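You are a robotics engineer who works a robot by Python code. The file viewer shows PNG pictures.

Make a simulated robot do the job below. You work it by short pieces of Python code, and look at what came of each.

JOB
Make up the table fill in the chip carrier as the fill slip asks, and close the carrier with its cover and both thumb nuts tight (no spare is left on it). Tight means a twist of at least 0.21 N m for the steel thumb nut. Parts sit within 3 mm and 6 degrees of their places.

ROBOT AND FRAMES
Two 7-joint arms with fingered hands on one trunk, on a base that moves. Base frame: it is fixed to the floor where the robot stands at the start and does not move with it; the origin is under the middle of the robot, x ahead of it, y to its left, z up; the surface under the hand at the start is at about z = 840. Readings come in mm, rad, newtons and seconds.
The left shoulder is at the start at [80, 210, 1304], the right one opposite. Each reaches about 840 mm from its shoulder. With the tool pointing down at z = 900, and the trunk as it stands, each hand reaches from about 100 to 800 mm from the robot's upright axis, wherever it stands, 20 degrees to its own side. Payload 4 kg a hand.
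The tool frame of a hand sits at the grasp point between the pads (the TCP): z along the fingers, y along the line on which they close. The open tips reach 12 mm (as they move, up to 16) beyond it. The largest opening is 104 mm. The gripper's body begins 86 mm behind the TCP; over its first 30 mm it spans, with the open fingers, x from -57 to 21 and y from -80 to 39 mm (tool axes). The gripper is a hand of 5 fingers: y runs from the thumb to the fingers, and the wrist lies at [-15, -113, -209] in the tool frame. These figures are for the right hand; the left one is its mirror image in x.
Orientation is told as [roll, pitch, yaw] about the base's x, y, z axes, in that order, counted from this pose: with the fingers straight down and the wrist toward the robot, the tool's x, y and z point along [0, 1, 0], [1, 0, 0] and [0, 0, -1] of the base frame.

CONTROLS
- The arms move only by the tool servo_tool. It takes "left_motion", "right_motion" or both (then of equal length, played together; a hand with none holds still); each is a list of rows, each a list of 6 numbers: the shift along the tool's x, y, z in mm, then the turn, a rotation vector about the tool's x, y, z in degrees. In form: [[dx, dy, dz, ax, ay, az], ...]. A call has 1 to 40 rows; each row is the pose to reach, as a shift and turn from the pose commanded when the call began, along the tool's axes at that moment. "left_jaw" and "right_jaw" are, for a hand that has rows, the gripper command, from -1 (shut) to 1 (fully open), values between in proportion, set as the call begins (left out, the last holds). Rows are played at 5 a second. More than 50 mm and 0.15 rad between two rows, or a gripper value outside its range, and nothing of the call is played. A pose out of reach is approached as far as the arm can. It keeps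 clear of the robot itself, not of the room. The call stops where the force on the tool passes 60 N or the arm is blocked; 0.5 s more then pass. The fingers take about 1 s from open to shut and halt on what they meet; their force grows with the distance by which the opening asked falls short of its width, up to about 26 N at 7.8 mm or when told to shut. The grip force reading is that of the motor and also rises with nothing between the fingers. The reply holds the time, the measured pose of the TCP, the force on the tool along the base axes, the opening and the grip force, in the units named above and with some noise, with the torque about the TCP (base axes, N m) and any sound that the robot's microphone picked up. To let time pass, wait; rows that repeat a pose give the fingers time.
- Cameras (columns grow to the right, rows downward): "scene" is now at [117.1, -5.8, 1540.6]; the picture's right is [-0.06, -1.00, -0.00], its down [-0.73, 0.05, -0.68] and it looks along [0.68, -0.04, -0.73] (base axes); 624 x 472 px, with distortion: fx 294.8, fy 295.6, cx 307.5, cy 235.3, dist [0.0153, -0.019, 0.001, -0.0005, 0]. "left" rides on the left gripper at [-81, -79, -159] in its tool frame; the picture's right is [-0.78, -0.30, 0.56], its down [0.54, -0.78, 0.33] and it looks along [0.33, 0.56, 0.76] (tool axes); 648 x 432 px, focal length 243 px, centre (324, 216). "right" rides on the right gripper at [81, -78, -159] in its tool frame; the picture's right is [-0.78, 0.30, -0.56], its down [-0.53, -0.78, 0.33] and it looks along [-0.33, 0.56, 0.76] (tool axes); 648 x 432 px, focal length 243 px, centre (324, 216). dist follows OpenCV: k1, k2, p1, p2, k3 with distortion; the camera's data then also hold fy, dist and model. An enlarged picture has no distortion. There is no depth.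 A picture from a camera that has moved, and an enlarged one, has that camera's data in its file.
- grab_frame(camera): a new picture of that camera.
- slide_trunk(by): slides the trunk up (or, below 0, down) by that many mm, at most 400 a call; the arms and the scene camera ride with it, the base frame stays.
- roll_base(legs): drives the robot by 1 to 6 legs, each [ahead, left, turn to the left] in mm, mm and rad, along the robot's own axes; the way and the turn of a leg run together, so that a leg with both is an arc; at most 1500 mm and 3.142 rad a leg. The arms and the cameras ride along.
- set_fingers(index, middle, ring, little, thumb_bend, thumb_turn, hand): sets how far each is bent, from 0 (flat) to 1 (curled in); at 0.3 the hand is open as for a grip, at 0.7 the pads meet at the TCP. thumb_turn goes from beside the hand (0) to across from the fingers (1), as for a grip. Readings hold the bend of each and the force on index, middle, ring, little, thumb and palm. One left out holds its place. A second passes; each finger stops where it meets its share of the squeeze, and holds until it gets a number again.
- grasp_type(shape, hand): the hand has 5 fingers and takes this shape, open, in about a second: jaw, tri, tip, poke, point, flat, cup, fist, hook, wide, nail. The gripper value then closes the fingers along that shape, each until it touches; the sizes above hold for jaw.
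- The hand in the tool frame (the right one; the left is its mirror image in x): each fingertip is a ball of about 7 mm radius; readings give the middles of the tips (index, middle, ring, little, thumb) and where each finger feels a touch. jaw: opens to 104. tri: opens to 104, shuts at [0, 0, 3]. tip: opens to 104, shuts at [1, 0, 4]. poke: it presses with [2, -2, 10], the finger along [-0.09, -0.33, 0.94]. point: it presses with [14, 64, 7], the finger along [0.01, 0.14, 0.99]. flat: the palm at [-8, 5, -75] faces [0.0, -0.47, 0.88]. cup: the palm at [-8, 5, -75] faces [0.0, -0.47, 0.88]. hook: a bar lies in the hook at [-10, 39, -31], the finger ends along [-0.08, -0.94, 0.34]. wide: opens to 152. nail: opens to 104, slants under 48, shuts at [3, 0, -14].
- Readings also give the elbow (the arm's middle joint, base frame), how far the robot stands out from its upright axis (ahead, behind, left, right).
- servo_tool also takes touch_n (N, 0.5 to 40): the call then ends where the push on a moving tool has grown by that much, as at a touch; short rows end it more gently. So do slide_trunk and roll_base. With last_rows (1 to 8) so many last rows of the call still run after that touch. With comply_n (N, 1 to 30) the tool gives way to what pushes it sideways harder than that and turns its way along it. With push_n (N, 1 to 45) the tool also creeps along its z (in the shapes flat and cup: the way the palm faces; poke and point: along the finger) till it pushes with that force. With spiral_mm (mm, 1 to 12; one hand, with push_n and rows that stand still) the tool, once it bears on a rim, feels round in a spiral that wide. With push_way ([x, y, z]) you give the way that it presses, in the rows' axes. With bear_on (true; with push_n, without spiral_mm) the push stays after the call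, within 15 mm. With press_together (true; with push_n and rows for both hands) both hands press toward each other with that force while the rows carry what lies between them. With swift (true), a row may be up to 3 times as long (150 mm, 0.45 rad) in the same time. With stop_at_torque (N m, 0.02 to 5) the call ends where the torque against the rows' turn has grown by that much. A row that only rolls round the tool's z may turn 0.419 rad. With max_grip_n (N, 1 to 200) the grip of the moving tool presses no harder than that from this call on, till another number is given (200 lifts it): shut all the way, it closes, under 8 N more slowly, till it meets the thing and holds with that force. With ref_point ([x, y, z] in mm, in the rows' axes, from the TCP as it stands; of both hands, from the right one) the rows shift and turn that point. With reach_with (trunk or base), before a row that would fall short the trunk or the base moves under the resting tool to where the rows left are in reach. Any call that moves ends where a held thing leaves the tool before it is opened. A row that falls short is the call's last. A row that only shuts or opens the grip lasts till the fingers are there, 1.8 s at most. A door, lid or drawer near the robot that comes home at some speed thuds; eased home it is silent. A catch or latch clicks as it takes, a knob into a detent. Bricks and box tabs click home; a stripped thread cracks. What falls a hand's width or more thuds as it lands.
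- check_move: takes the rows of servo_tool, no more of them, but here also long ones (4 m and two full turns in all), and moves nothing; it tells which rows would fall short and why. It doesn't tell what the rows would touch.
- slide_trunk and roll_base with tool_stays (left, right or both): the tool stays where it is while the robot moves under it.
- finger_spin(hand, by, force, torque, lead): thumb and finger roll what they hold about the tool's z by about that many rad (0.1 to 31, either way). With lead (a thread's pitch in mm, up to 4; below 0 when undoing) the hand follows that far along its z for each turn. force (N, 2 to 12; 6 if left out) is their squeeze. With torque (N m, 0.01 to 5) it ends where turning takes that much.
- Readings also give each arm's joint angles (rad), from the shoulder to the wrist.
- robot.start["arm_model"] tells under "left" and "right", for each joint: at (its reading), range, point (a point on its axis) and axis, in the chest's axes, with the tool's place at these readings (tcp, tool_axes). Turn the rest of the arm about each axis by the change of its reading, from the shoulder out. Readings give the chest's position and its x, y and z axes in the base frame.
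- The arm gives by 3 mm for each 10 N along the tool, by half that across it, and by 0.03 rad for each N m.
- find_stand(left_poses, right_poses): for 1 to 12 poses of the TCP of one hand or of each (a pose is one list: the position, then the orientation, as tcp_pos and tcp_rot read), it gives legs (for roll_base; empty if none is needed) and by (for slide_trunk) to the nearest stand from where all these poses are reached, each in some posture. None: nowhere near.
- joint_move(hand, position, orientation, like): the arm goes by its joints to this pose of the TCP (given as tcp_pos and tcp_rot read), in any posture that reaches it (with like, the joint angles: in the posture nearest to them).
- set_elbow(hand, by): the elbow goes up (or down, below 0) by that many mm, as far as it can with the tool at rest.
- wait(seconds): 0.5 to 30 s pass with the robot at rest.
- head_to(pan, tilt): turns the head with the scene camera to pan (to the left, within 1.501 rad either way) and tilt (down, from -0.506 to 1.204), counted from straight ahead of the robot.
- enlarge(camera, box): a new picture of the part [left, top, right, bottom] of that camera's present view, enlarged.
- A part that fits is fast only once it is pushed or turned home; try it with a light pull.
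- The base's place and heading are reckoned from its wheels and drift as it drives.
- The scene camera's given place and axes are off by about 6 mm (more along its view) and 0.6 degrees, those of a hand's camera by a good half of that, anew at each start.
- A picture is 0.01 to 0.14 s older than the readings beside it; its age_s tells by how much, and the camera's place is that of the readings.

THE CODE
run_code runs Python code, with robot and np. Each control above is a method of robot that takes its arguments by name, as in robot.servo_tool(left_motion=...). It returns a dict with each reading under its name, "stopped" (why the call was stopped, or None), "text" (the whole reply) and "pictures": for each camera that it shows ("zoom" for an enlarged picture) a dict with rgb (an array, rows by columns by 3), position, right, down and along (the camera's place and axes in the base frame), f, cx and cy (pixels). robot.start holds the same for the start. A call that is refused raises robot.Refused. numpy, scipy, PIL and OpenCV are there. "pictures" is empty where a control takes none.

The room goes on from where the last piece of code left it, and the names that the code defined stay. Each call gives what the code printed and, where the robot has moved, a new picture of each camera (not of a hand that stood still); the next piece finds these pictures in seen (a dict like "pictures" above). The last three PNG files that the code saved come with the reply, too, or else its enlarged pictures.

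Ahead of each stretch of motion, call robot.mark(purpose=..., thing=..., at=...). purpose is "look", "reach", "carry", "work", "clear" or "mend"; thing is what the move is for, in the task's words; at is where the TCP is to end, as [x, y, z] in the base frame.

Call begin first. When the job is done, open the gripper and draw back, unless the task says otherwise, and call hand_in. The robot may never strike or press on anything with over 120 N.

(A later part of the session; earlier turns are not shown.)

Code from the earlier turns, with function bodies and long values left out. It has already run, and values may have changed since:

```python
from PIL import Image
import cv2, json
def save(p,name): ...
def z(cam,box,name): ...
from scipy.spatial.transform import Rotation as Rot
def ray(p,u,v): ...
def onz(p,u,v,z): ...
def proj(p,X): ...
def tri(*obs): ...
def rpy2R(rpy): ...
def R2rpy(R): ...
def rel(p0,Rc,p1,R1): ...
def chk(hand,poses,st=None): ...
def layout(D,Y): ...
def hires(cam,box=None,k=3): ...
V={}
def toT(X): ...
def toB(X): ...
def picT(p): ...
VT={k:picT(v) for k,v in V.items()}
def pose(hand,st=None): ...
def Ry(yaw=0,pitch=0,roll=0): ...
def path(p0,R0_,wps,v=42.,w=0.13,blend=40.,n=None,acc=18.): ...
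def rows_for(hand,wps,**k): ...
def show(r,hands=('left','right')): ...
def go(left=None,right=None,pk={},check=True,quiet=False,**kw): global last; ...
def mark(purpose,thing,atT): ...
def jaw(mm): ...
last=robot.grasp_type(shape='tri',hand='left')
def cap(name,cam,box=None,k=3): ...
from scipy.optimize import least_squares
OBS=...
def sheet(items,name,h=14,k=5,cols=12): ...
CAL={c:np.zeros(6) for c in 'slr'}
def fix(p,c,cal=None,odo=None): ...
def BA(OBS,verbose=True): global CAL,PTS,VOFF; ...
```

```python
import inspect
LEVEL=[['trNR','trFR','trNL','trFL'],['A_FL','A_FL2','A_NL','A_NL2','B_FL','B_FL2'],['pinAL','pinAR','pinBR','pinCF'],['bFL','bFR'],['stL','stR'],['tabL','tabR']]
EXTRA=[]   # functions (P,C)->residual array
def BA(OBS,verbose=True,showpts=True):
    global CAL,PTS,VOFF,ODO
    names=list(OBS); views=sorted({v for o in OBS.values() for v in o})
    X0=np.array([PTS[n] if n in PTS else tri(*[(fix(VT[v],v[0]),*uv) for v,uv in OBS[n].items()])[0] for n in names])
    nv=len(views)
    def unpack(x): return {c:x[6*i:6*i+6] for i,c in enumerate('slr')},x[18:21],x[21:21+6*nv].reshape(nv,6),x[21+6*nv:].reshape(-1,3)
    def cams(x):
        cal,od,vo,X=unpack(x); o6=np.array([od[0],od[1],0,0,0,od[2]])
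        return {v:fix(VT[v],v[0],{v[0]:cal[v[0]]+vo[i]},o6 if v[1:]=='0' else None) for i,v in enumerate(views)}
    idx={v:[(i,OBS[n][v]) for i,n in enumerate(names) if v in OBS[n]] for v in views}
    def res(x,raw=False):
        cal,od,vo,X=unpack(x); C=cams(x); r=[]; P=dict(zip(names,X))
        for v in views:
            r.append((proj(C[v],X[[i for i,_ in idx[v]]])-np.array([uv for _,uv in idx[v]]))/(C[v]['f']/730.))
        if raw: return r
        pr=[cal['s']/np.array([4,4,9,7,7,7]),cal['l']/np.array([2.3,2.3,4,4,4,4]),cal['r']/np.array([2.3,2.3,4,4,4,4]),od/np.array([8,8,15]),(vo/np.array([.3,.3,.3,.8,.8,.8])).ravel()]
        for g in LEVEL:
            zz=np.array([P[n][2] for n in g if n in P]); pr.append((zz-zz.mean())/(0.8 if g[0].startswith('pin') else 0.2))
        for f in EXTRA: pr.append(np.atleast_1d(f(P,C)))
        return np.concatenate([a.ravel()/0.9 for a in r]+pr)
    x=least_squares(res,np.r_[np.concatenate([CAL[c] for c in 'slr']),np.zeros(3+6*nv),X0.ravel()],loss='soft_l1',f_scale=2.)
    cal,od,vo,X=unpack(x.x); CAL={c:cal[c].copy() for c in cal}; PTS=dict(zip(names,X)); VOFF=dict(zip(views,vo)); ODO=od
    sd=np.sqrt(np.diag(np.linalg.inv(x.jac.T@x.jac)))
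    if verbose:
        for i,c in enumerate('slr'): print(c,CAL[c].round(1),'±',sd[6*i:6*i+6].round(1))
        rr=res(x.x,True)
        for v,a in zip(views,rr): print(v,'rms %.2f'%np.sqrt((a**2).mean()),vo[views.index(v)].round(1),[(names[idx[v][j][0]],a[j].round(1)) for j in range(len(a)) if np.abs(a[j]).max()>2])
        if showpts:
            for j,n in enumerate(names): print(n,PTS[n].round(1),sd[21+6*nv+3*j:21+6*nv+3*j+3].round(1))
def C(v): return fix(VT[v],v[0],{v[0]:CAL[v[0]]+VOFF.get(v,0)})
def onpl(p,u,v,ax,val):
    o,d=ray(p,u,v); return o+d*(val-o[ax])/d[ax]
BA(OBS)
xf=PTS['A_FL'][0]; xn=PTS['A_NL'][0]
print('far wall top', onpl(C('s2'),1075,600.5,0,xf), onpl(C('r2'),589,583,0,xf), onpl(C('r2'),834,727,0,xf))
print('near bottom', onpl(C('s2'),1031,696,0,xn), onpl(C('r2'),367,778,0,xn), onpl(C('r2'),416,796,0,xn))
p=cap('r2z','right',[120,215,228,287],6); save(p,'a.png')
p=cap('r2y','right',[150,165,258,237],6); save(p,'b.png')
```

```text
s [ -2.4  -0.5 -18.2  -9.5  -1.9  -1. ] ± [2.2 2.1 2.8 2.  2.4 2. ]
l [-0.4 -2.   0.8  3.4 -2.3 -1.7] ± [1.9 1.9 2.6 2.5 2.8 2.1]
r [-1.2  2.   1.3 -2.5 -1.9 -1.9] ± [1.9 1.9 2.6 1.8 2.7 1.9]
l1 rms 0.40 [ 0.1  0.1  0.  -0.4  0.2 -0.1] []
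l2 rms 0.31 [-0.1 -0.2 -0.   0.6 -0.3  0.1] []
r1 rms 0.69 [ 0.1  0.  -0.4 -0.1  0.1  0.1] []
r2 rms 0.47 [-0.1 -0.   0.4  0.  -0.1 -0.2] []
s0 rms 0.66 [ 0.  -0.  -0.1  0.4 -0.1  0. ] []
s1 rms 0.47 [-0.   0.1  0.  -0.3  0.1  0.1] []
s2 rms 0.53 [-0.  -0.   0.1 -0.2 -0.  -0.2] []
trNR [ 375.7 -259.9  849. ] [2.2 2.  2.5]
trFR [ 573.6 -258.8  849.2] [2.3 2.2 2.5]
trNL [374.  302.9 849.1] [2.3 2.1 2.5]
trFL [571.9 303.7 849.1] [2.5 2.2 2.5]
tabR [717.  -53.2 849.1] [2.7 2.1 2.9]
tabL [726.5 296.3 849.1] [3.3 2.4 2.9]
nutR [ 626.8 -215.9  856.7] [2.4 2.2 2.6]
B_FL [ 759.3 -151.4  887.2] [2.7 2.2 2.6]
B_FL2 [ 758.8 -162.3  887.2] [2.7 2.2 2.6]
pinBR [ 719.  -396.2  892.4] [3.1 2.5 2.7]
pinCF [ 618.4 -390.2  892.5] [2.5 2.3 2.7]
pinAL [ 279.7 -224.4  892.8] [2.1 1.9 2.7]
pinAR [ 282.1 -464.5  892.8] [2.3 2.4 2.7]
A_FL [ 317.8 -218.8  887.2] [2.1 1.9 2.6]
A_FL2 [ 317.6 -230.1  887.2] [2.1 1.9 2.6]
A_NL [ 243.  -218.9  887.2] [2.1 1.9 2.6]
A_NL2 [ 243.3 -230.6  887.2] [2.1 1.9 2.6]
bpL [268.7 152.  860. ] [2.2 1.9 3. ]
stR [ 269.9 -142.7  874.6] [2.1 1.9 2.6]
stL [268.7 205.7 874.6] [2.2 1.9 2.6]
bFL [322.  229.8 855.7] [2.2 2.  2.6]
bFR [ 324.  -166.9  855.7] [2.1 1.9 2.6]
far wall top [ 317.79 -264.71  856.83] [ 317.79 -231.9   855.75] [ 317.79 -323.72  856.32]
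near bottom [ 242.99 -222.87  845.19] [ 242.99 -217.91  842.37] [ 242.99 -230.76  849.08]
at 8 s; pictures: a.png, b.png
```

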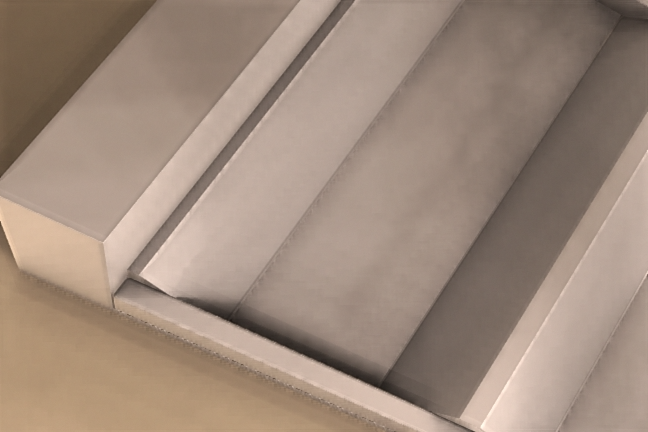

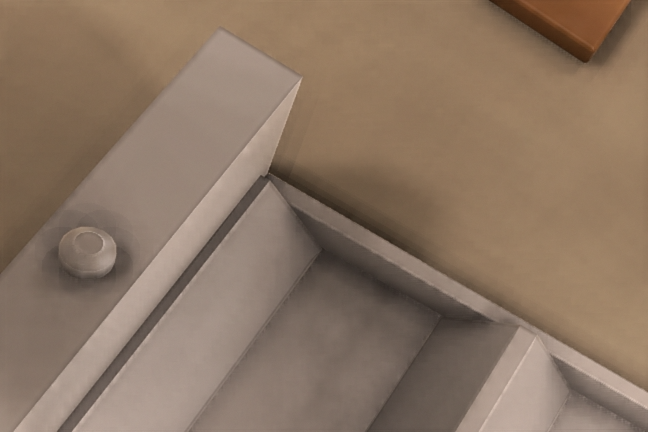

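```python
mark('reach','first rack',[280.9,-344.4,855])
go(right=[([280.9,-344.4,905],Ry(0.0095)),([280.9,-344.4,868],Ry(0.0095))],right_jaw=jaw(90),pk=dict(v=25,acc=12))
print(last['right_fingertips'])
save(cap('r3','right',[0,0,430,432]),'a.png')
```

```text
t=9.7 stopped: None
  right T [ 281.9 -344.5  868.3] rpy° [-0.4   0.17  0.8 ] F [-0.4 -0.1  0.4] M [0.   0.01 0.01] open 89.3 grip 0.1 ff [0.0, 0.0, 0.0, 0.1, 0.1, 0.0] elbow [  -5. -119. 1028.]
  > right joints allow a turn about the tool's z of: [0.0, -1.047]
[[8.1, 52.0, 4.4], [-9.3, 51.9, 4.1], [-24.3, -7.7, -55.2], [-36.7, -7.9, -61.6], [-0.1, -53.7, 3.9]]
at 10 s; pictures: scene, right, a.png
```

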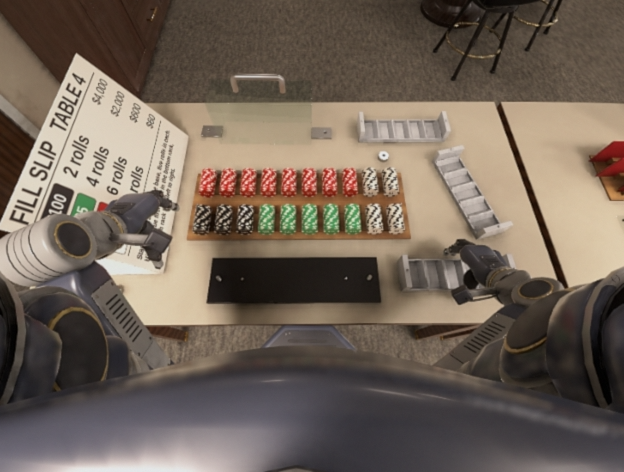

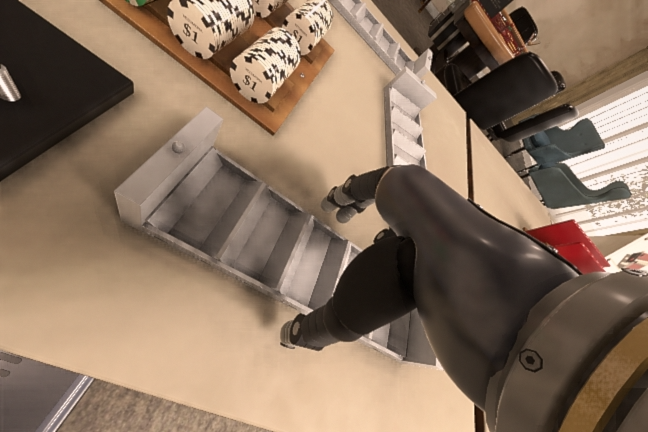

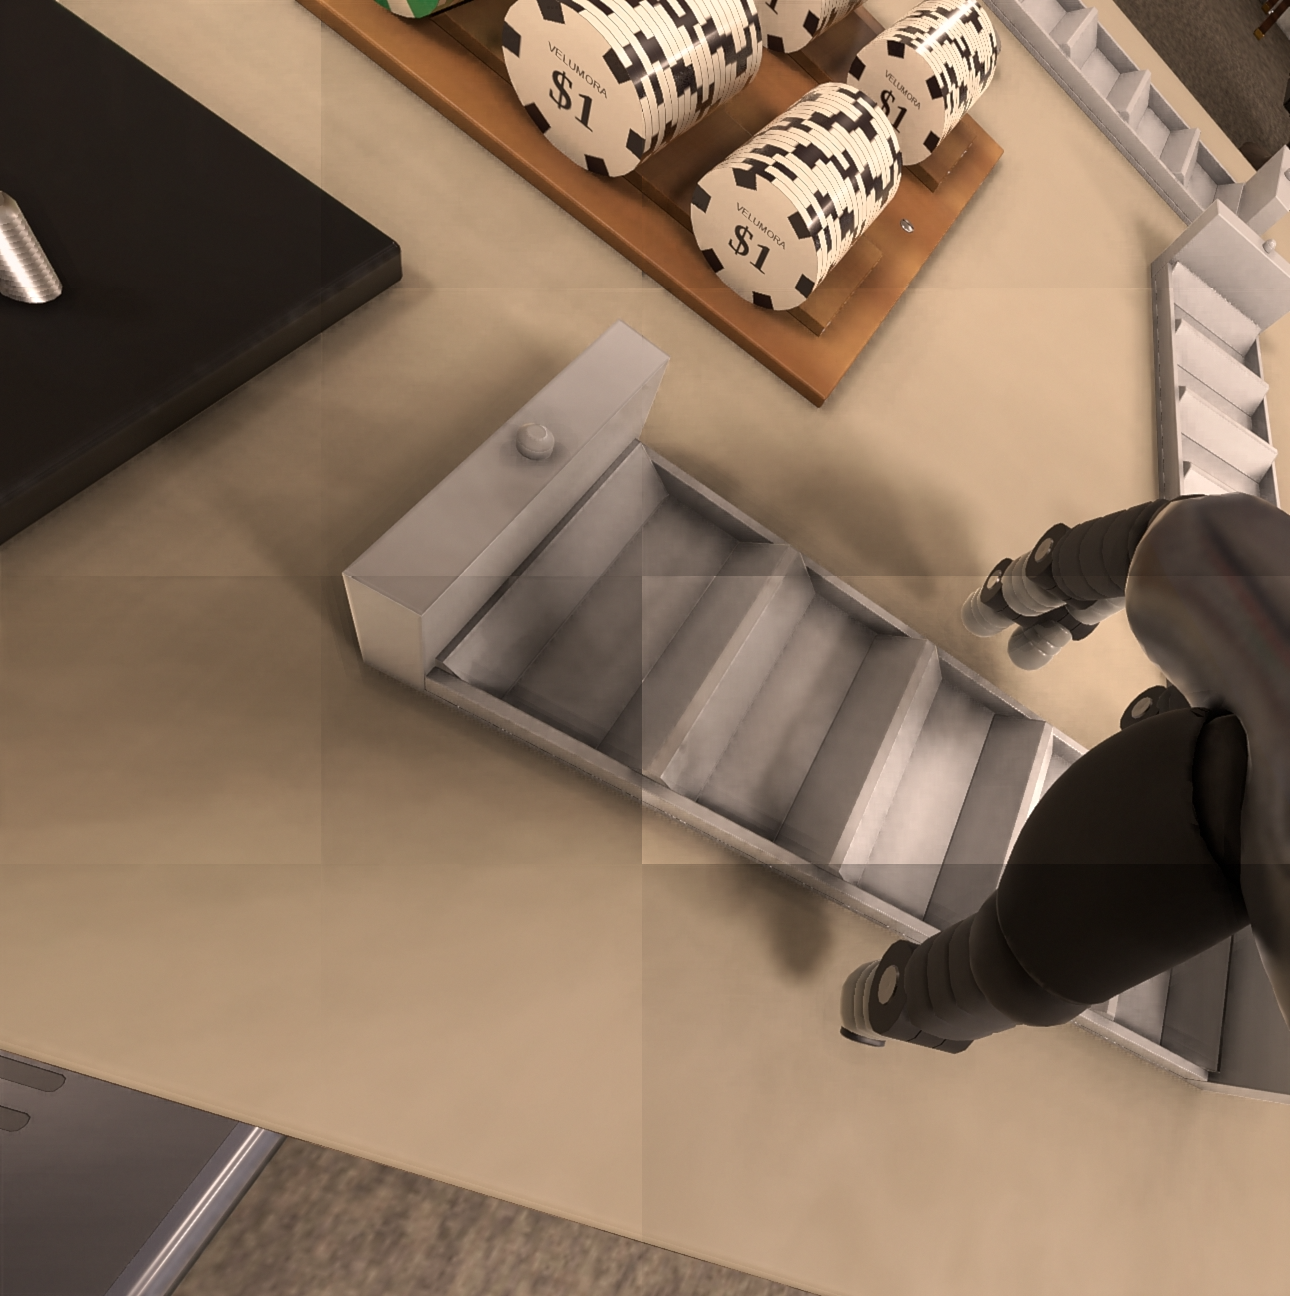

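```python
go(right=[([281.3,-344.4,848],Ry(0.0095))],pk=dict(v=3,acc=3),touch_n=2.5)
print(last['right_fingertips'])
```

```text
t=12.0 stopped: stopped in row 8 (right hand): the force on the tool changed by as much as was asked; the commanded pose now lies on the row's line, as far along as the tool got
  right T [ 280.3 -345.   851.6] rpy° [-0.06 -0.23  0.69] F [-1.1 -0.1  1.3] M [-0.03 -0.03  0.  ] open 89.4 grip 0.1 ff [0.1, 1.2, 0.0, 0.1, 0.0, 0.0] elbow [  -6. -116. 1033.]
  > right_touch: [-, [-12.1, 53.5, 11.8], -, -, -]
  > right joints allow a turn about the tool's z of: [0.0, -1.047]
  > stopped in row 8 (right hand): the force on the tool changed by as much as was asked; the commanded pose now lies on the row's line, as far along as the tool got
[[8.1, 52.0, 4.4], [-7.7, 52.3, 5.0], [-24.3, -7.7, -55.2], [-36.7, -7.9, -61.6], [-0.1, -53.7, 3.9]]
at 12 s; pictures: scene, right
```

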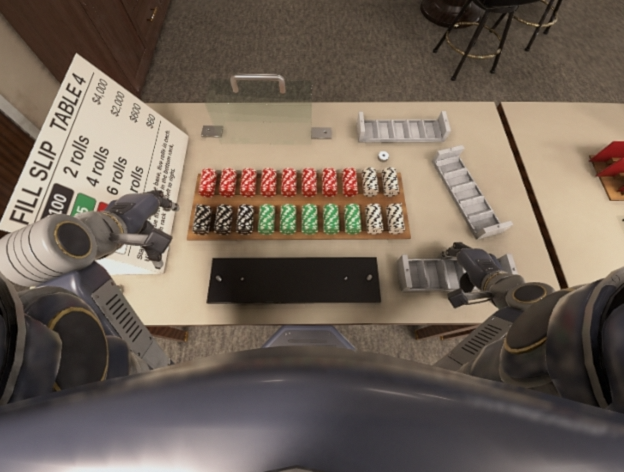

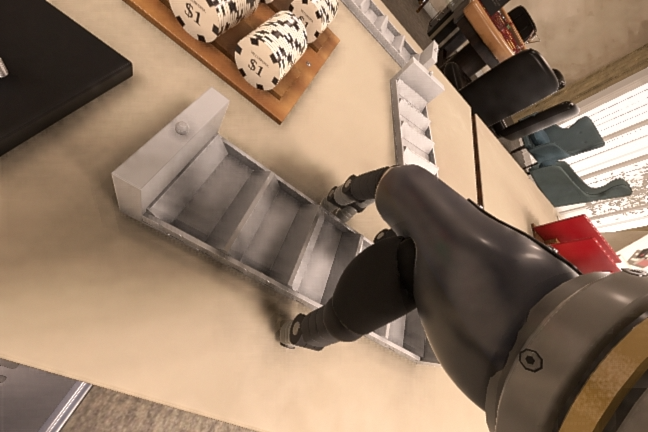

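```python
def hold(hand,n=2,d=(0,0,0),**kw):
    global last
    last=robot.servo_tool(**{hand+'_motion':[list(map(float,d))+[0,0,0]]*n},**kw); show(last,[hand]); print('  tips',[last[hand+'_fingertips'][i] for i in (0,1,4)]); return last
mark('reach','first rack',[280.5,-345,853.5])
hold('right',3,(0,0,-2.2),right_jaw=-1,max_grip_n=22)
save(cap('r4','right',[0,0,430,432]),'a.png'); st_r4=last
```

```text
t=13.1 stopped: None
  right T [ 279.5 -344.7  853.4] rpy° [-0.06 -0.06  0.57] F [-1.1 -0.2 -0.3] M [-0.01  0.    0.03] open 73.2 grip 21.3 ff [0.0, 2.4, 0.1, 0.0, 2.8, 0.0] elbow [  -6. -119. 1033.]
  > left_mean force: [-0.37, -0.06, 0.23]
  > right_mean force: [0.06, -0.11, -0.05]
  > right_touch: [-, [-9.0, 40.2, 4.7], -, -, [0.1, -34.7, 3.2]]
  > right joints allow a turn about the tool's z of: [0.0, -1.047]
  tips [[9.2, 47.4, 3.9], [-8.7, 46.2, 4.3], [0.4, -41.0, 3.1]]
at 13 s; pictures: scene, right, a.png
```

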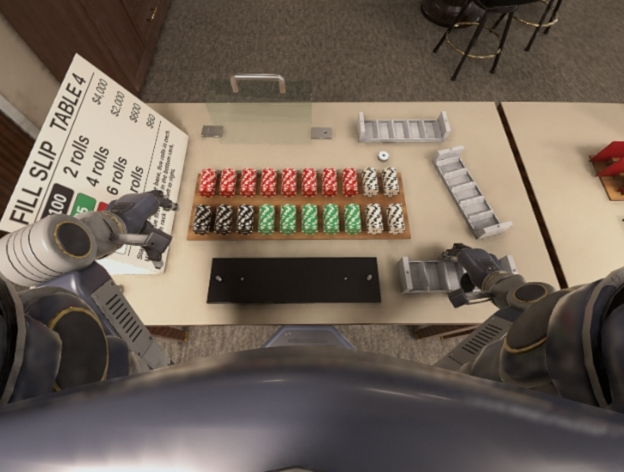

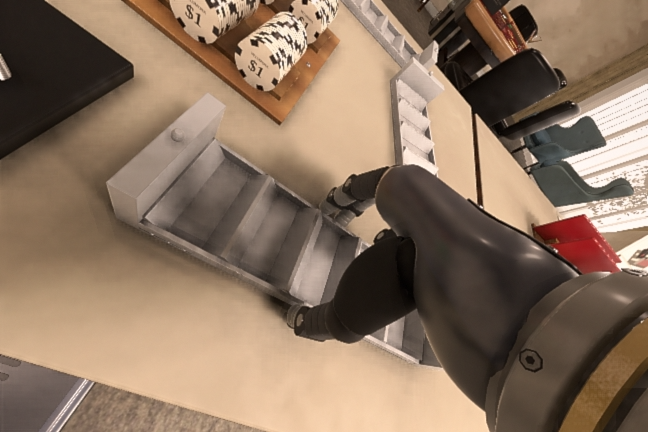

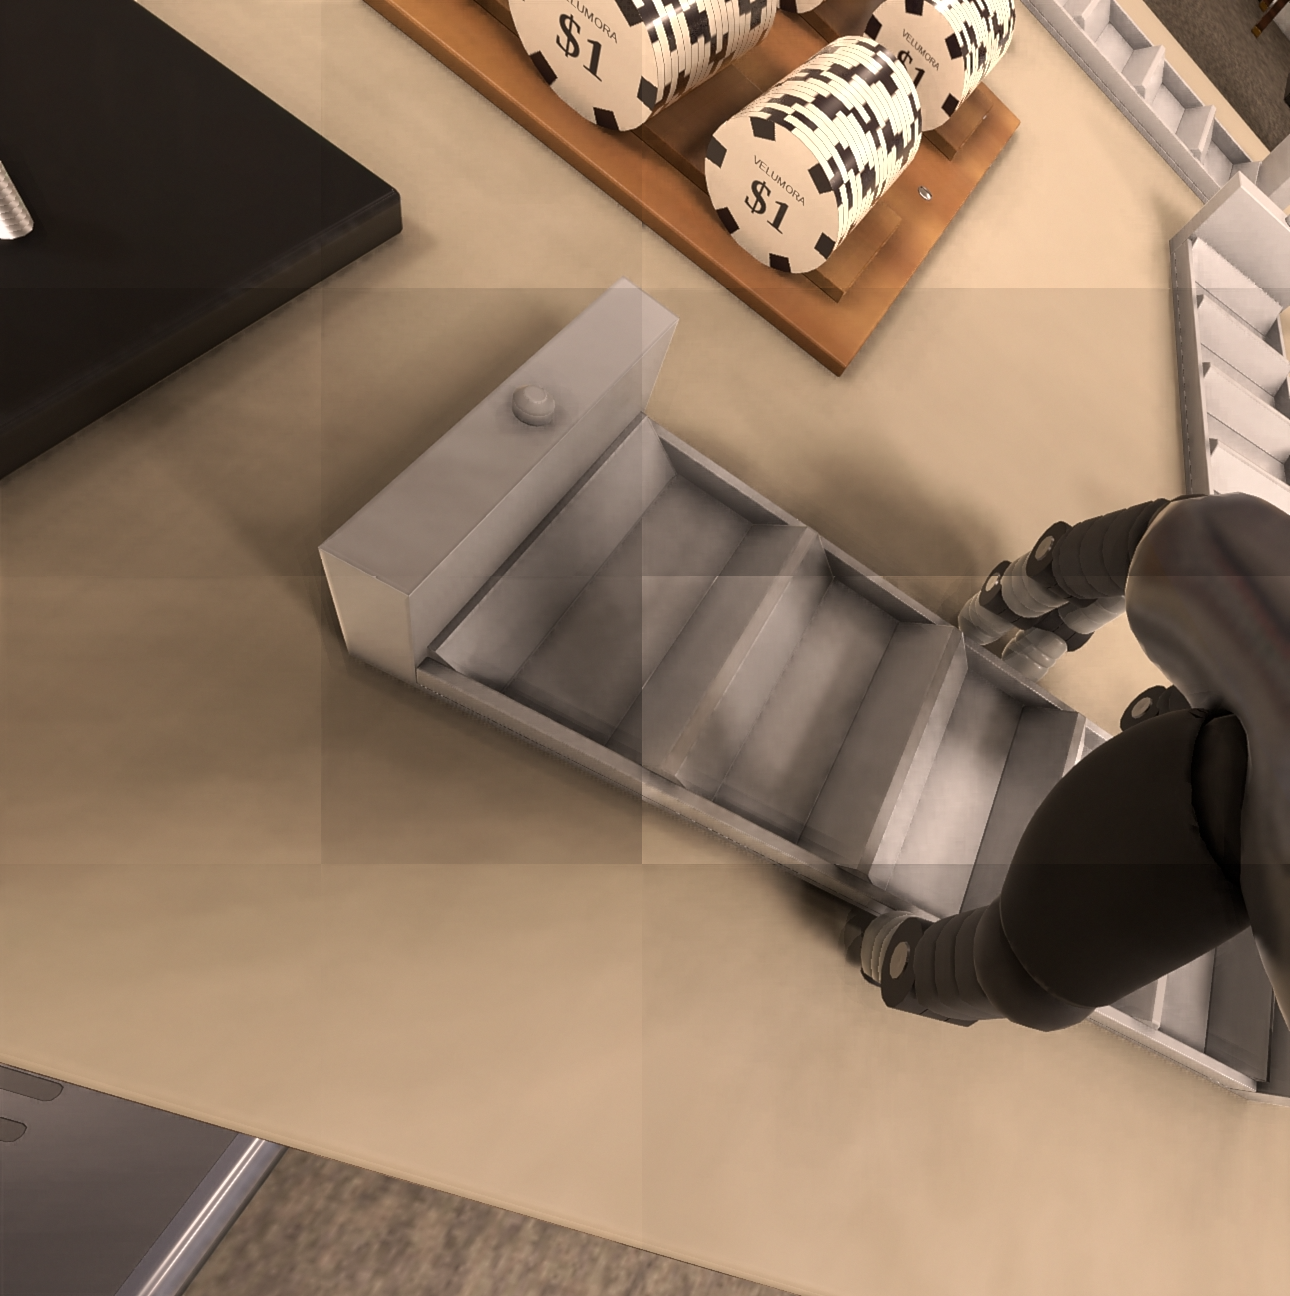

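```python
last=robot.wait(seconds=0.6); show(last,['right']); print(last['right_fingertips'])
```

```text
t=13.7 stopped: None
  right T [ 280.5 -343.9  852.5] rpy° [-0.06 -0.06  0.69] F [-0.5  0.7  1. ] M [0.   0.06 0.05] open 69.9 grip 21.8 ff [8.8, 11.9, 0.0, 0.1, 20.6, 0.0] elbow [  -6. -119. 1033.]
  > left_mean force: [-0.2, -0.09, -0.06]
  > right_mean force: [-0.34, -0.03, 0.01]
  > right_touch: [[8.3, 40.6, 5.1], [-9.4, 40.0, 5.1], -, -, [-0.4, -35.0, 2.6]]
[[8.4, 44.2, 5.1], [-9.4, 45.3, 3.5], [-24.1, -6.8, -61.6], [-35.8, -8.4, -67.1], [0.5, -38.7, 3.5]]
at 14 s; pictures: scene, right
```

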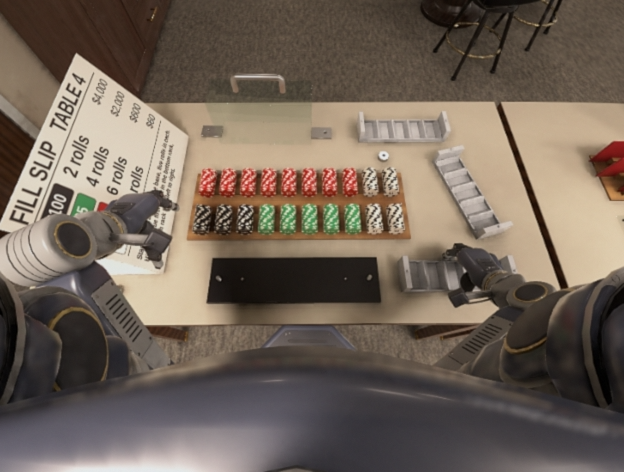

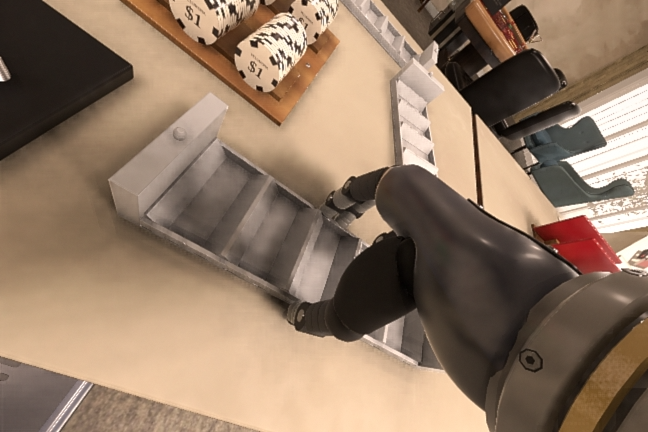

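```python
cap('r5','right',[0,0,430,432]); st_r5=last
mark('carry','first rack',[268,31.5,880])
try:
    go(right=[([280,-344,915],Ry(0.01),25),([268,31.5,915],Ry(0.0),25),([268,31.5,880],Ry(0.0))],pk=dict(v=38,acc=12))
    print(last['right_fingertips'])
except RuntimeError as e: print(e)
```

```text
t=18.2 stopped: None
  right T [269.6  30.6 882.7] rpy° [ 0.34  0.11 -0.  ] F [-0.2  0.  -2.2] M [ 0.   -0.01  0.03] open 65.8 grip 22.5 ff [8.7, 12.3, 0.0, 0.0, 21.1, 0.0] elbow [-102. -143. 1075.]
  > right_touch: [[9.1, 40.2, 3.2], [-8.4, 39.6, 3.6], -, -, [-0.4, -35.1, 3.4]]
  > right joints allow a turn about the tool's z of: [0.0, -4.887]
[[9.4, 43.9, 3.7], [-9.4, 45.3, 3.5], [-25.1, -4.2, -66.2], [-35.9, -4.6, -70.9], [0.5, -38.7, 3.5]]
at 18 s; pictures: scene, right, 186_zoom.png, 187_zoom.png, 188_zoom.png
```

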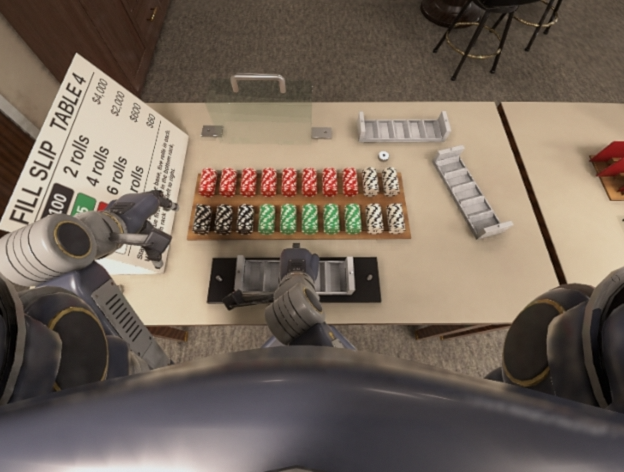

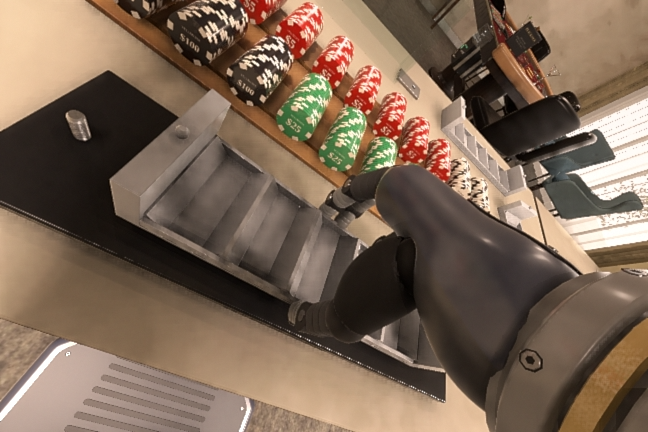

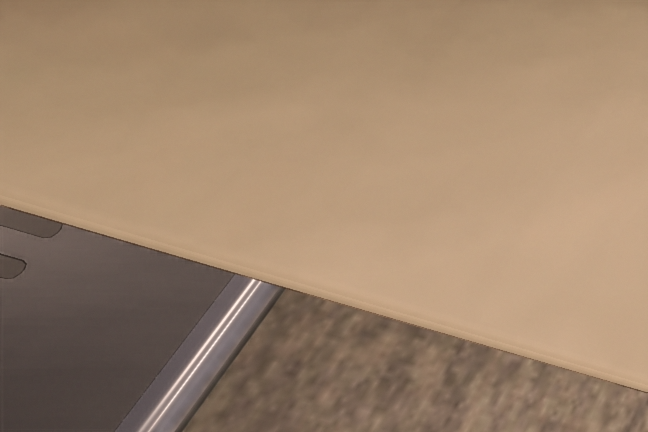

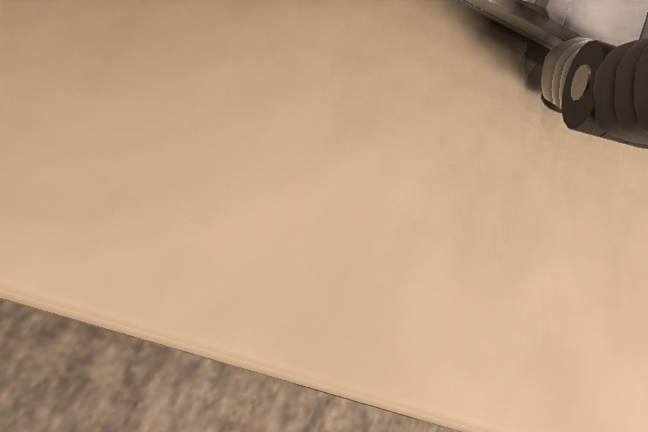

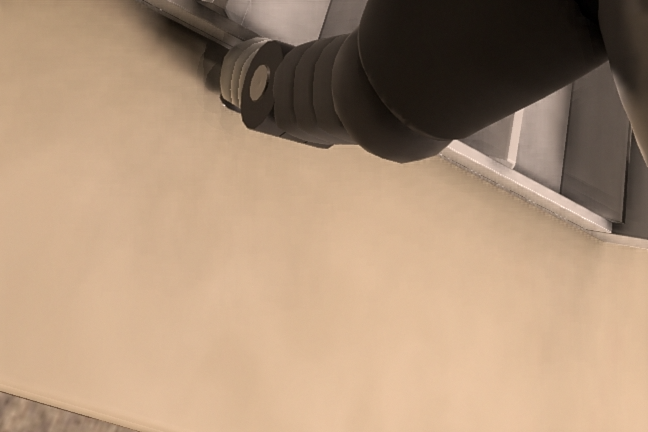

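```python
save(cap('s6','scene',[200,240,392,312],6),'a.png')
save(cap('r6','right',[0,0,540,432]),'b.png'); st_r6=last
save(cap('l6','left',[380,160,648,400],3),'c.png')
```

```text
at 18 s; pictures: a.png, b.png, c.png
```

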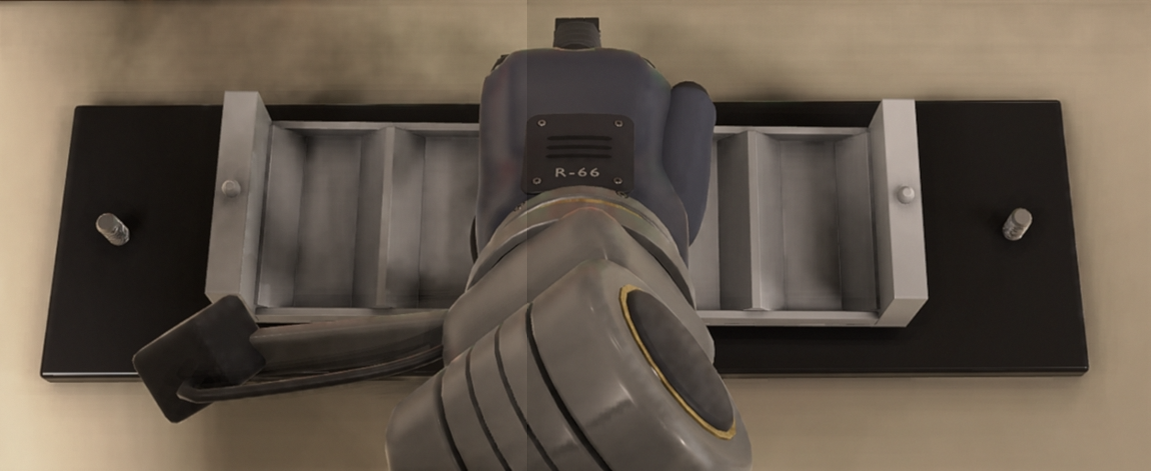

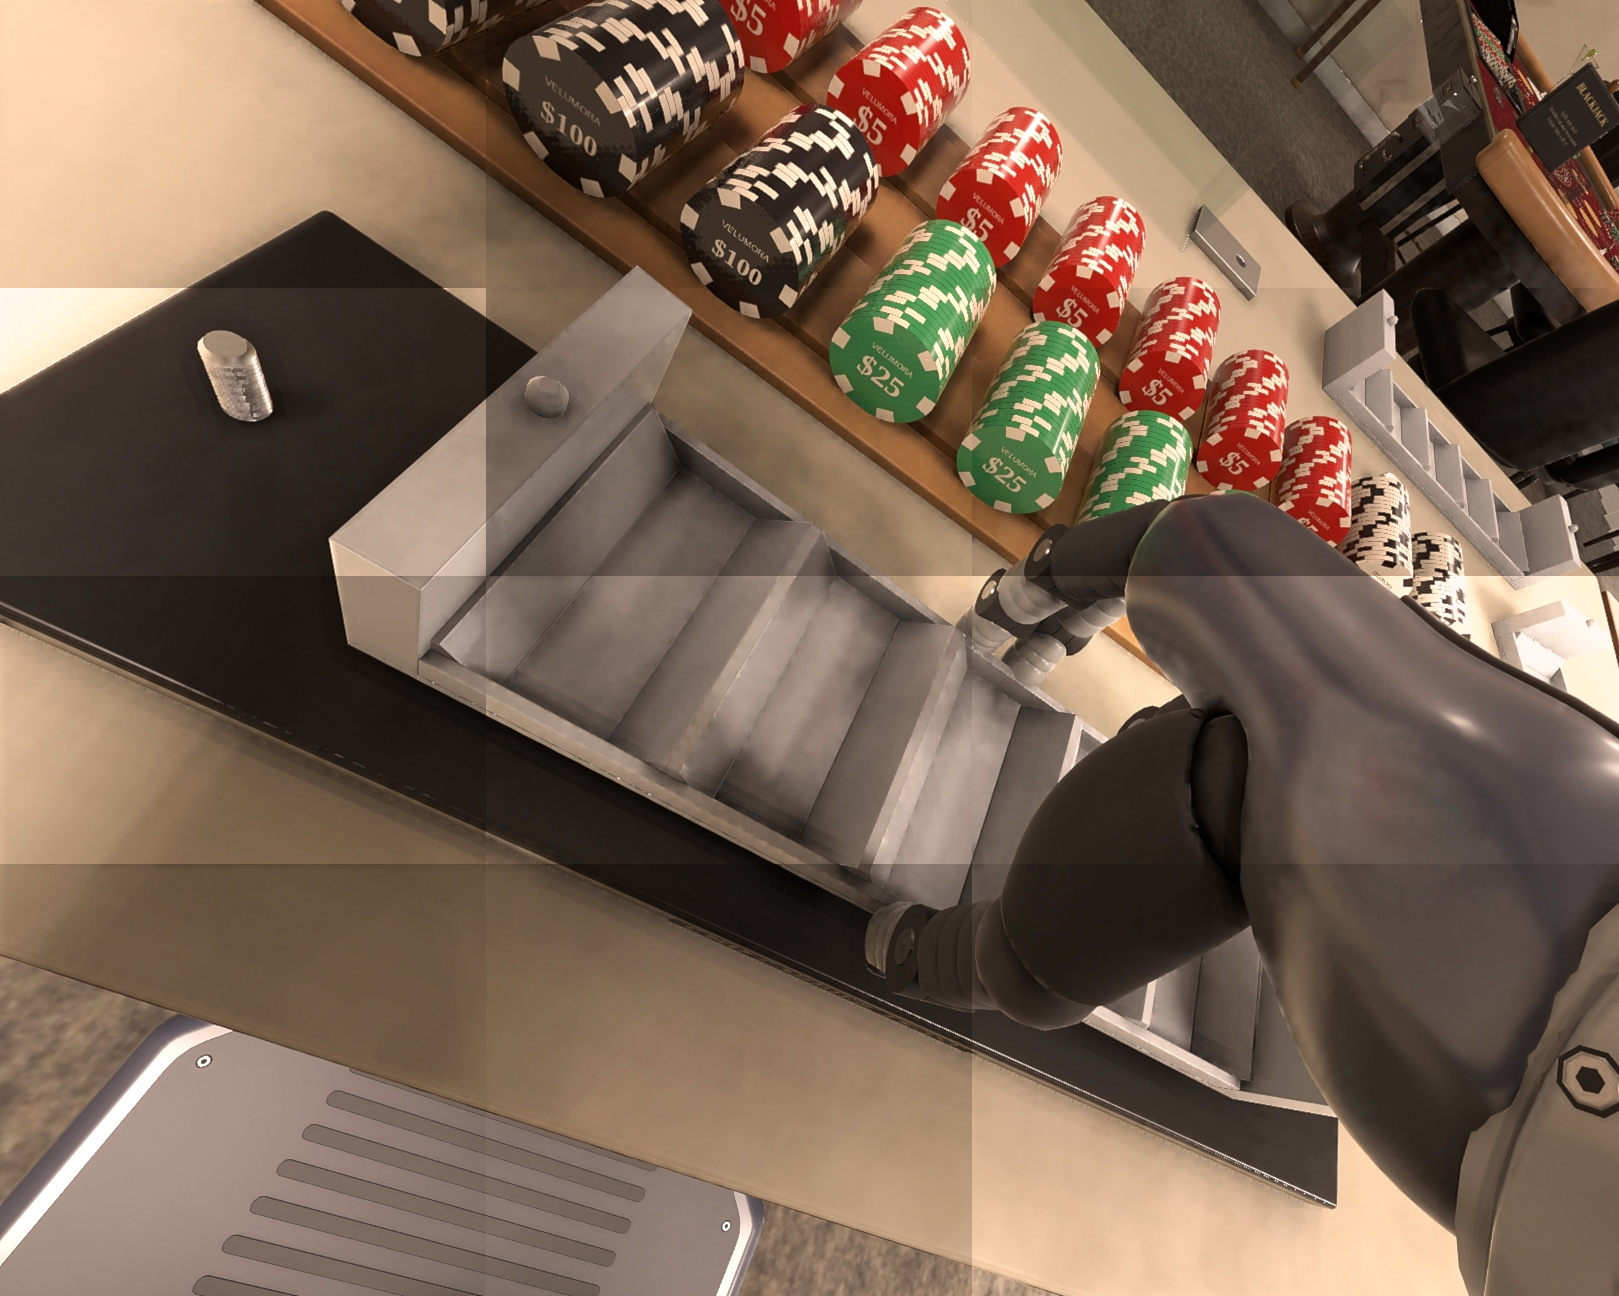

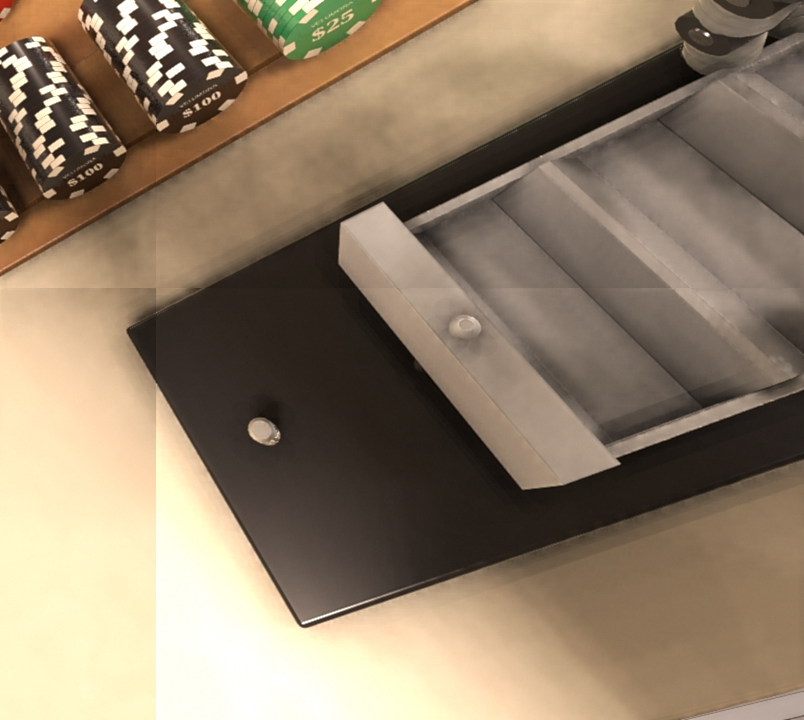

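```python
def add(view,d):
    for n,uv in d.items(): OBS.setdefault(n,{})[view]=uv
add('s6',dict(H_FL=(224,91),H_FL2=(258,92),H_NL=(205,291),H_NL2=(241,291),stL=(107,222),stR=(1021,217),bFL=(76,106),bFR=(1060,101),bNR=(1087,371),bNL=(41,375)))
add('r6',dict(H_FL=(639,265),H_FL2=(692,314),H_NL=(329,538),H_NL2=(420,589),H_NLb=(348,642),stL=(223,343),bFL=(327,211),bNR=(1336,1203),tabR=(1241,260)))
add('l6',dict(H_FL=(340,222),H_FL2=(383,201),H_NL=(561,485),H_NL2=(621,463),H_NLb=(523,489),stL=(261,430),bFL=(127,329),bNL=(303,625)))
add('r3',dict(A_FL=(621,319),A_FL2=(670,358),A_NL=(342,573),A_NL2=(421,613),A_NLb=(363,661),trNR=(822,400),trFR=(1003,150),bFR=(399,244)))
add('r2',dict(A_NLb=(367,778))); add('s2',dict(A_NLb=(1031,696))); add('l2',dict(bNL=(782,1105)))
LEVEL[3]=['bFL','bFR','bNL','bNR']
EXTRA[:]=[lambda P,C:(P['A_NLb'][2]-840)/0.3, lambda P,C:(P['A_NLb'][:2]-P['A_NL'][:2])/0.15,
          lambda P,C:(np.linalg.norm(P['A_NLb']-P['A_NL'])-np.linalg.norm(P['H_NLb']-P['H_NL']))/0.2,
          lambda P,C:(P['A_NL'][0]+P['A_FL'][0])/2+1.2-282.4]
BA(OBS)
```

```text
s [ -2.4   1.8 -14.9  -7.9  -2.4  -4. ] ± [2.1 1.4 1.3 1.6 2.1 1.3]
l [ 0.9 -0.5  4.3  3.9 -2.5 -4.1] ± [1.6 1.3 1.2 2.  2.5 1.7]
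r [-2.5  2.5  4.4 -1.  -2.5 -2.4] ± [1.5 1.3 1.1 1.4 1.6 1.4]
l1 rms 0.40 [ 0.   0.1  0.  -0.5 -0.1 -0.2] []
l2 rms 0.51 [-0.1  0.2 -0.3 -0.3  0.1  0.4] []
l6 rms 0.56 [ 0.1 -0.4  0.3  1.1 -0.1 -0.3] []
r1 rms 0.81 [ 0.  -0.1 -0.3  0.4 -0.2  0. ] []
r2 rms 0.76 [-0.2  0.1  0.9 -0.2 -0.1 -0.9] [('A_NLb', array([2.6, 1.1]))]
r3 rms 0.64 [-0.1  0.3 -0.1 -0.3  0.1  0.1] []
r6 rms 0.38 [ 0.2 -0.2 -0.1  0.2  0.1  0.6] []
s0 rms 0.73 [ 0.  -0.  -0.1  0.2 -0.1  0. ] []
s1 rms 0.56 [-0.   0.  -0.  -0.2  0.2  0.2] []
s2 rms 0.88 [-0.  -0.   0.  -0.1 -0.1  0.1] [('A_NLb', array([-4.4,  0.5]))]
s6 rms 0.64 [ 0.   0.   0.1 -0.1 -0.  -0.4] []
trNR [ 377.3 -259.9  844. ] [1.  1.9 0.9]
trFR [ 576.3 -258.5  844.2] [1.2 2.  0.9]
trNL [374.4 304.  844.1] [1.2 2.  0.9]
trFL [572.9 305.3 844.1] [1.4 2.1 0.9]
tabR [719.1 -52.1 844.9] [1.4 2.  1.1]
tabL [727.2 298.  844.9] [2.  2.2 1.2]
nutR [ 628.8 -215.5  852.6] [1.2 2.  0.9]
B_FL [ 761.  -150.3  883.7] [1.4 2.  0.7]
B_FL2 [ 760.5 -161.3  883.8] [1.3 2.  0.7]
pinBR [ 722.2 -396.2  888.1] [2.2 2.2 1.3]
pinCF [ 620.9 -390.2  888.3] [1.4 2.1 1.2]
pinAL [ 281.  -224.7  888.5] [1.  1.9 1.1]
pinAR [ 283.9 -465.3  888.6] [1.1 2.2 1.3]
A_FL [ 319.  -218.9  883.8] [0.9 1.9 0.7]
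A_FL2 [ 318.8 -230.4  883.8] [0.9 1.9 0.7]
A_NL [ 244.  -219.3  883.7] [0.9 1.8 0.6]
A_NL2 [ 244.5 -231.   883.8] [0.9 1.8 0.7]
bpL [269.  152.5 854.9] [1.1 1.9 1.7]
stR [ 271.  -142.9  870.7] [1.  1.8 1. ]
stL [268.7 206.7 870.8] [1.  1.8 1. ]
bFL [322.5 230.5 850.3] [1.1 1.9 0.9]
bFR [ 325.4 -166.9  850.5] [1.  1.9 0.9]
H_FL [305.4 154.1 917.2] [1.1 1.8 1. ]
H_FL2 [305.3 142.1 915.6] [1.1 1.8 1. ]
H_NL [230.  154.1 917.1] [1.  1.8 1.1]
H_NL2 [229.9 142.  917.3] [1.  1.8 1.1]
bNR [ 217.7 -167.7  850.4] [1.  2.  0.9]
bNL [214.9 229.6 850.4] [1.1 1.9 0.9]
H_NLb [229.8 155.9 873.5] [1.  1.8 0.9]
A_NLb [ 244.  -219.2  840.1] [0.9 1.9 0.3]
at 18 s; pictures: none, as the robot has not moved
```

```python
RH,RW,RL,RT_=44.0,37.5,126.4,11.8
RM=dict(FL=(RW,RL,RH),FL2=(RW,RL-RT_,RH),NL=(-RW,RL,RH),NL2=(-RW,RL-RT_,RH),NLb=(-RW,RL,0),FLb=(RW,RL,0),NL2b=(-RW,RL-RT_,0),
        FR=(RW,-RL,RH),FR2=(RW,-RL+RT_,RH),NR=(-RW,-RL,RH),NR2=(-RW,-RL+RT_,RH),NRb=(-RW,-RL,0),NR2b=(-RW,-RL+RT_,0),FRb=(RW,-RL,0),pL=(0,120.5,RH+4.5),pR=(0,-120.5,RH+4.5))
def fitpose(obs,x0,M=RM,level=False,zfix=None):
    def f(x,raw=False):
        R=Rot.from_rotvec(np.radians(x[3:])).as_matrix(); r=[]
        for v,d in obs.items():
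            c=C(v); a=proj(c,np.array([M[n] for n in d])@R.T+x[:3])-np.array(list(d.values()))
            if raw: print('  ',v,{n:tuple(e.round(1)) for n,e in zip(d,a)})
            r.append(a.ravel())
        if level: r.append(x[3:5]*100)
        if zfix is not None: r.append([(x[2]-zfix)*10])
        return np.concatenate(r)
    s=least_squares(f,np.array(x0,float),loss='soft_l1',f_scale=1.5); f(s.x,True)
    print('pose',s.x.round(2),'±',np.sqrt(np.diag(np.linalg.inv(s.jac.T@s.jac))).round(2)); return s.x
np.set_printoptions(legacy='1.25')
ob=dict(s6=dict(FL=(224,91),FL2=(258,92),NL=(205,291),NL2=(241,291),FR2=(882,99),FR=(915,99),NR2=(892,298),NR=(928,298),NRb=(905,326),NR2b=(874,326)),
 r6=dict(FL=(639,265),FL2=(692,314),NL=(329,538),NL2=(420,589),NLb=(348,642),NL2b=(418,675),NR2b=(1229,1098)),
 l6=dict(FL=(340,222),FL2=(383,201),NL=(561,485),NL2=(621,463),NLb=(523,489),FLb=(339,263)))
xr=fitpose(ob,[268,30,870,0,0,0])
bc=(PTS['stL']+PTS['stR'])/2; byaw=np.degrees(np.arctan2(PTS['stR'][0]-PTS['stL'][0],PTS['stL'][1]-PTS['stR'][1]))
print('base centre',bc,byaw,(PTS['bFL']+PTS['bFR']+PTS['bNL']+PTS['bNR'])/4)
def campose(v):
    p=VT[v]; M=np.stack([p['right'],p['down'],p['along']],1); return p['position'],M
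print(pose('right',st_r6), campose('r6')[0]-pose('right',st_r6)[1]@np.array([81,-78,-159]))
```

```text
s6 {'FL': (1.8, 0.0), 'FL2': (0.2, -0.6), 'NL': (-0.1, 2.2), 'NL2': (-2.1, 2.5), 'FR2': (-0.2, -1.0), 'FR': (-1.4, -0.7), 'NR2': (1.3, 0.5), 'NR': (-1.3, 0.8), 'NRb': (1.3, 1.0), 'NR2b': (1.0, 0.8)}
   r6 {'FL': (-1.3, 0.8), 'FL2': (1.0, -4.7), 'NL': (-0.3, -2.6), 'NL2': (-0.8, -3.1), 'NLb': (2.4, 1.4), 'NL2b': (0.1, 3.2), 'NR2b': (-10.5, -7.8)}
   l6 {'FL': (1.1, 0.1), 'FL2': (-0.3, 0.3), 'NL': (0.8, -1.0), 'NL2': (-2.2, 0.7), 'NLb': (3.1, -0.6), 'FLb': (2.7, -1.6)}
pose [267.11  28.92 870.07   1.59   0.52  -0.03] ± [0.19 0.13 0.39 0.16 0.22 0.06]
base centre [269.83  31.88 870.78] 0.381710193501632 [270.13  31.39 850.38]
(array([269.57,  30.65, 882.7 ]), array([[ 0.  ,  1.  , -0.  ],
       [ 1.  , -0.  ,  0.01],
       [ 0.01, -0.  , -1.  ]])) [268.02  31.75 880.96]
at 18 s; pictures: none, as the robot has not moved
```

```python
print(last['pictures'].keys())
for i in range(3):
    g=robot.grab_frame(camera='right'); p=picT(g['pictures']['right']); print(p['position'],p['along']*1000,g['text'][:100])
for v,st in (('r4',st_r4),('r5',st_r5),('r6',st_r6)):
    p,R=pose('right',st); cp,M=campose(v); print(v,R.T@(cp-p),(R.T@M).round(4).ravel())
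    if 'right' in st['pictures']:
        q=picT(st['pictures']['right']); print('   same reply',R.T@(q['position']-p))
save(VT['r5'],'a.png')
```

```text
dict_keys([])
[ 190.34  111.8  1040.6 ] [ 553.73 -329.4  -764.9 ] taken
[ 190.34  111.8  1040.6 ] [ 553.73 -329.4  -764.9 ] taken
[ 190.34  111.8  1040.6 ] [ 553.73 -329.4  -764.9 ] taken
r4 [  81.9   -77.96 -157.86] [-0.78 -0.54 -0.33  0.3  -0.78  0.56 -0.56  0.33  0.76]
r5 [  81.41  -78.56 -159.46] [-0.78 -0.53 -0.33  0.3  -0.78  0.55 -0.55  0.33  0.76]
r6 [  82.1   -79.54 -157.25] [-0.78 -0.53 -0.33  0.3  -0.78  0.56 -0.56  0.33  0.76]
at 18 s; pictures: a.png
```

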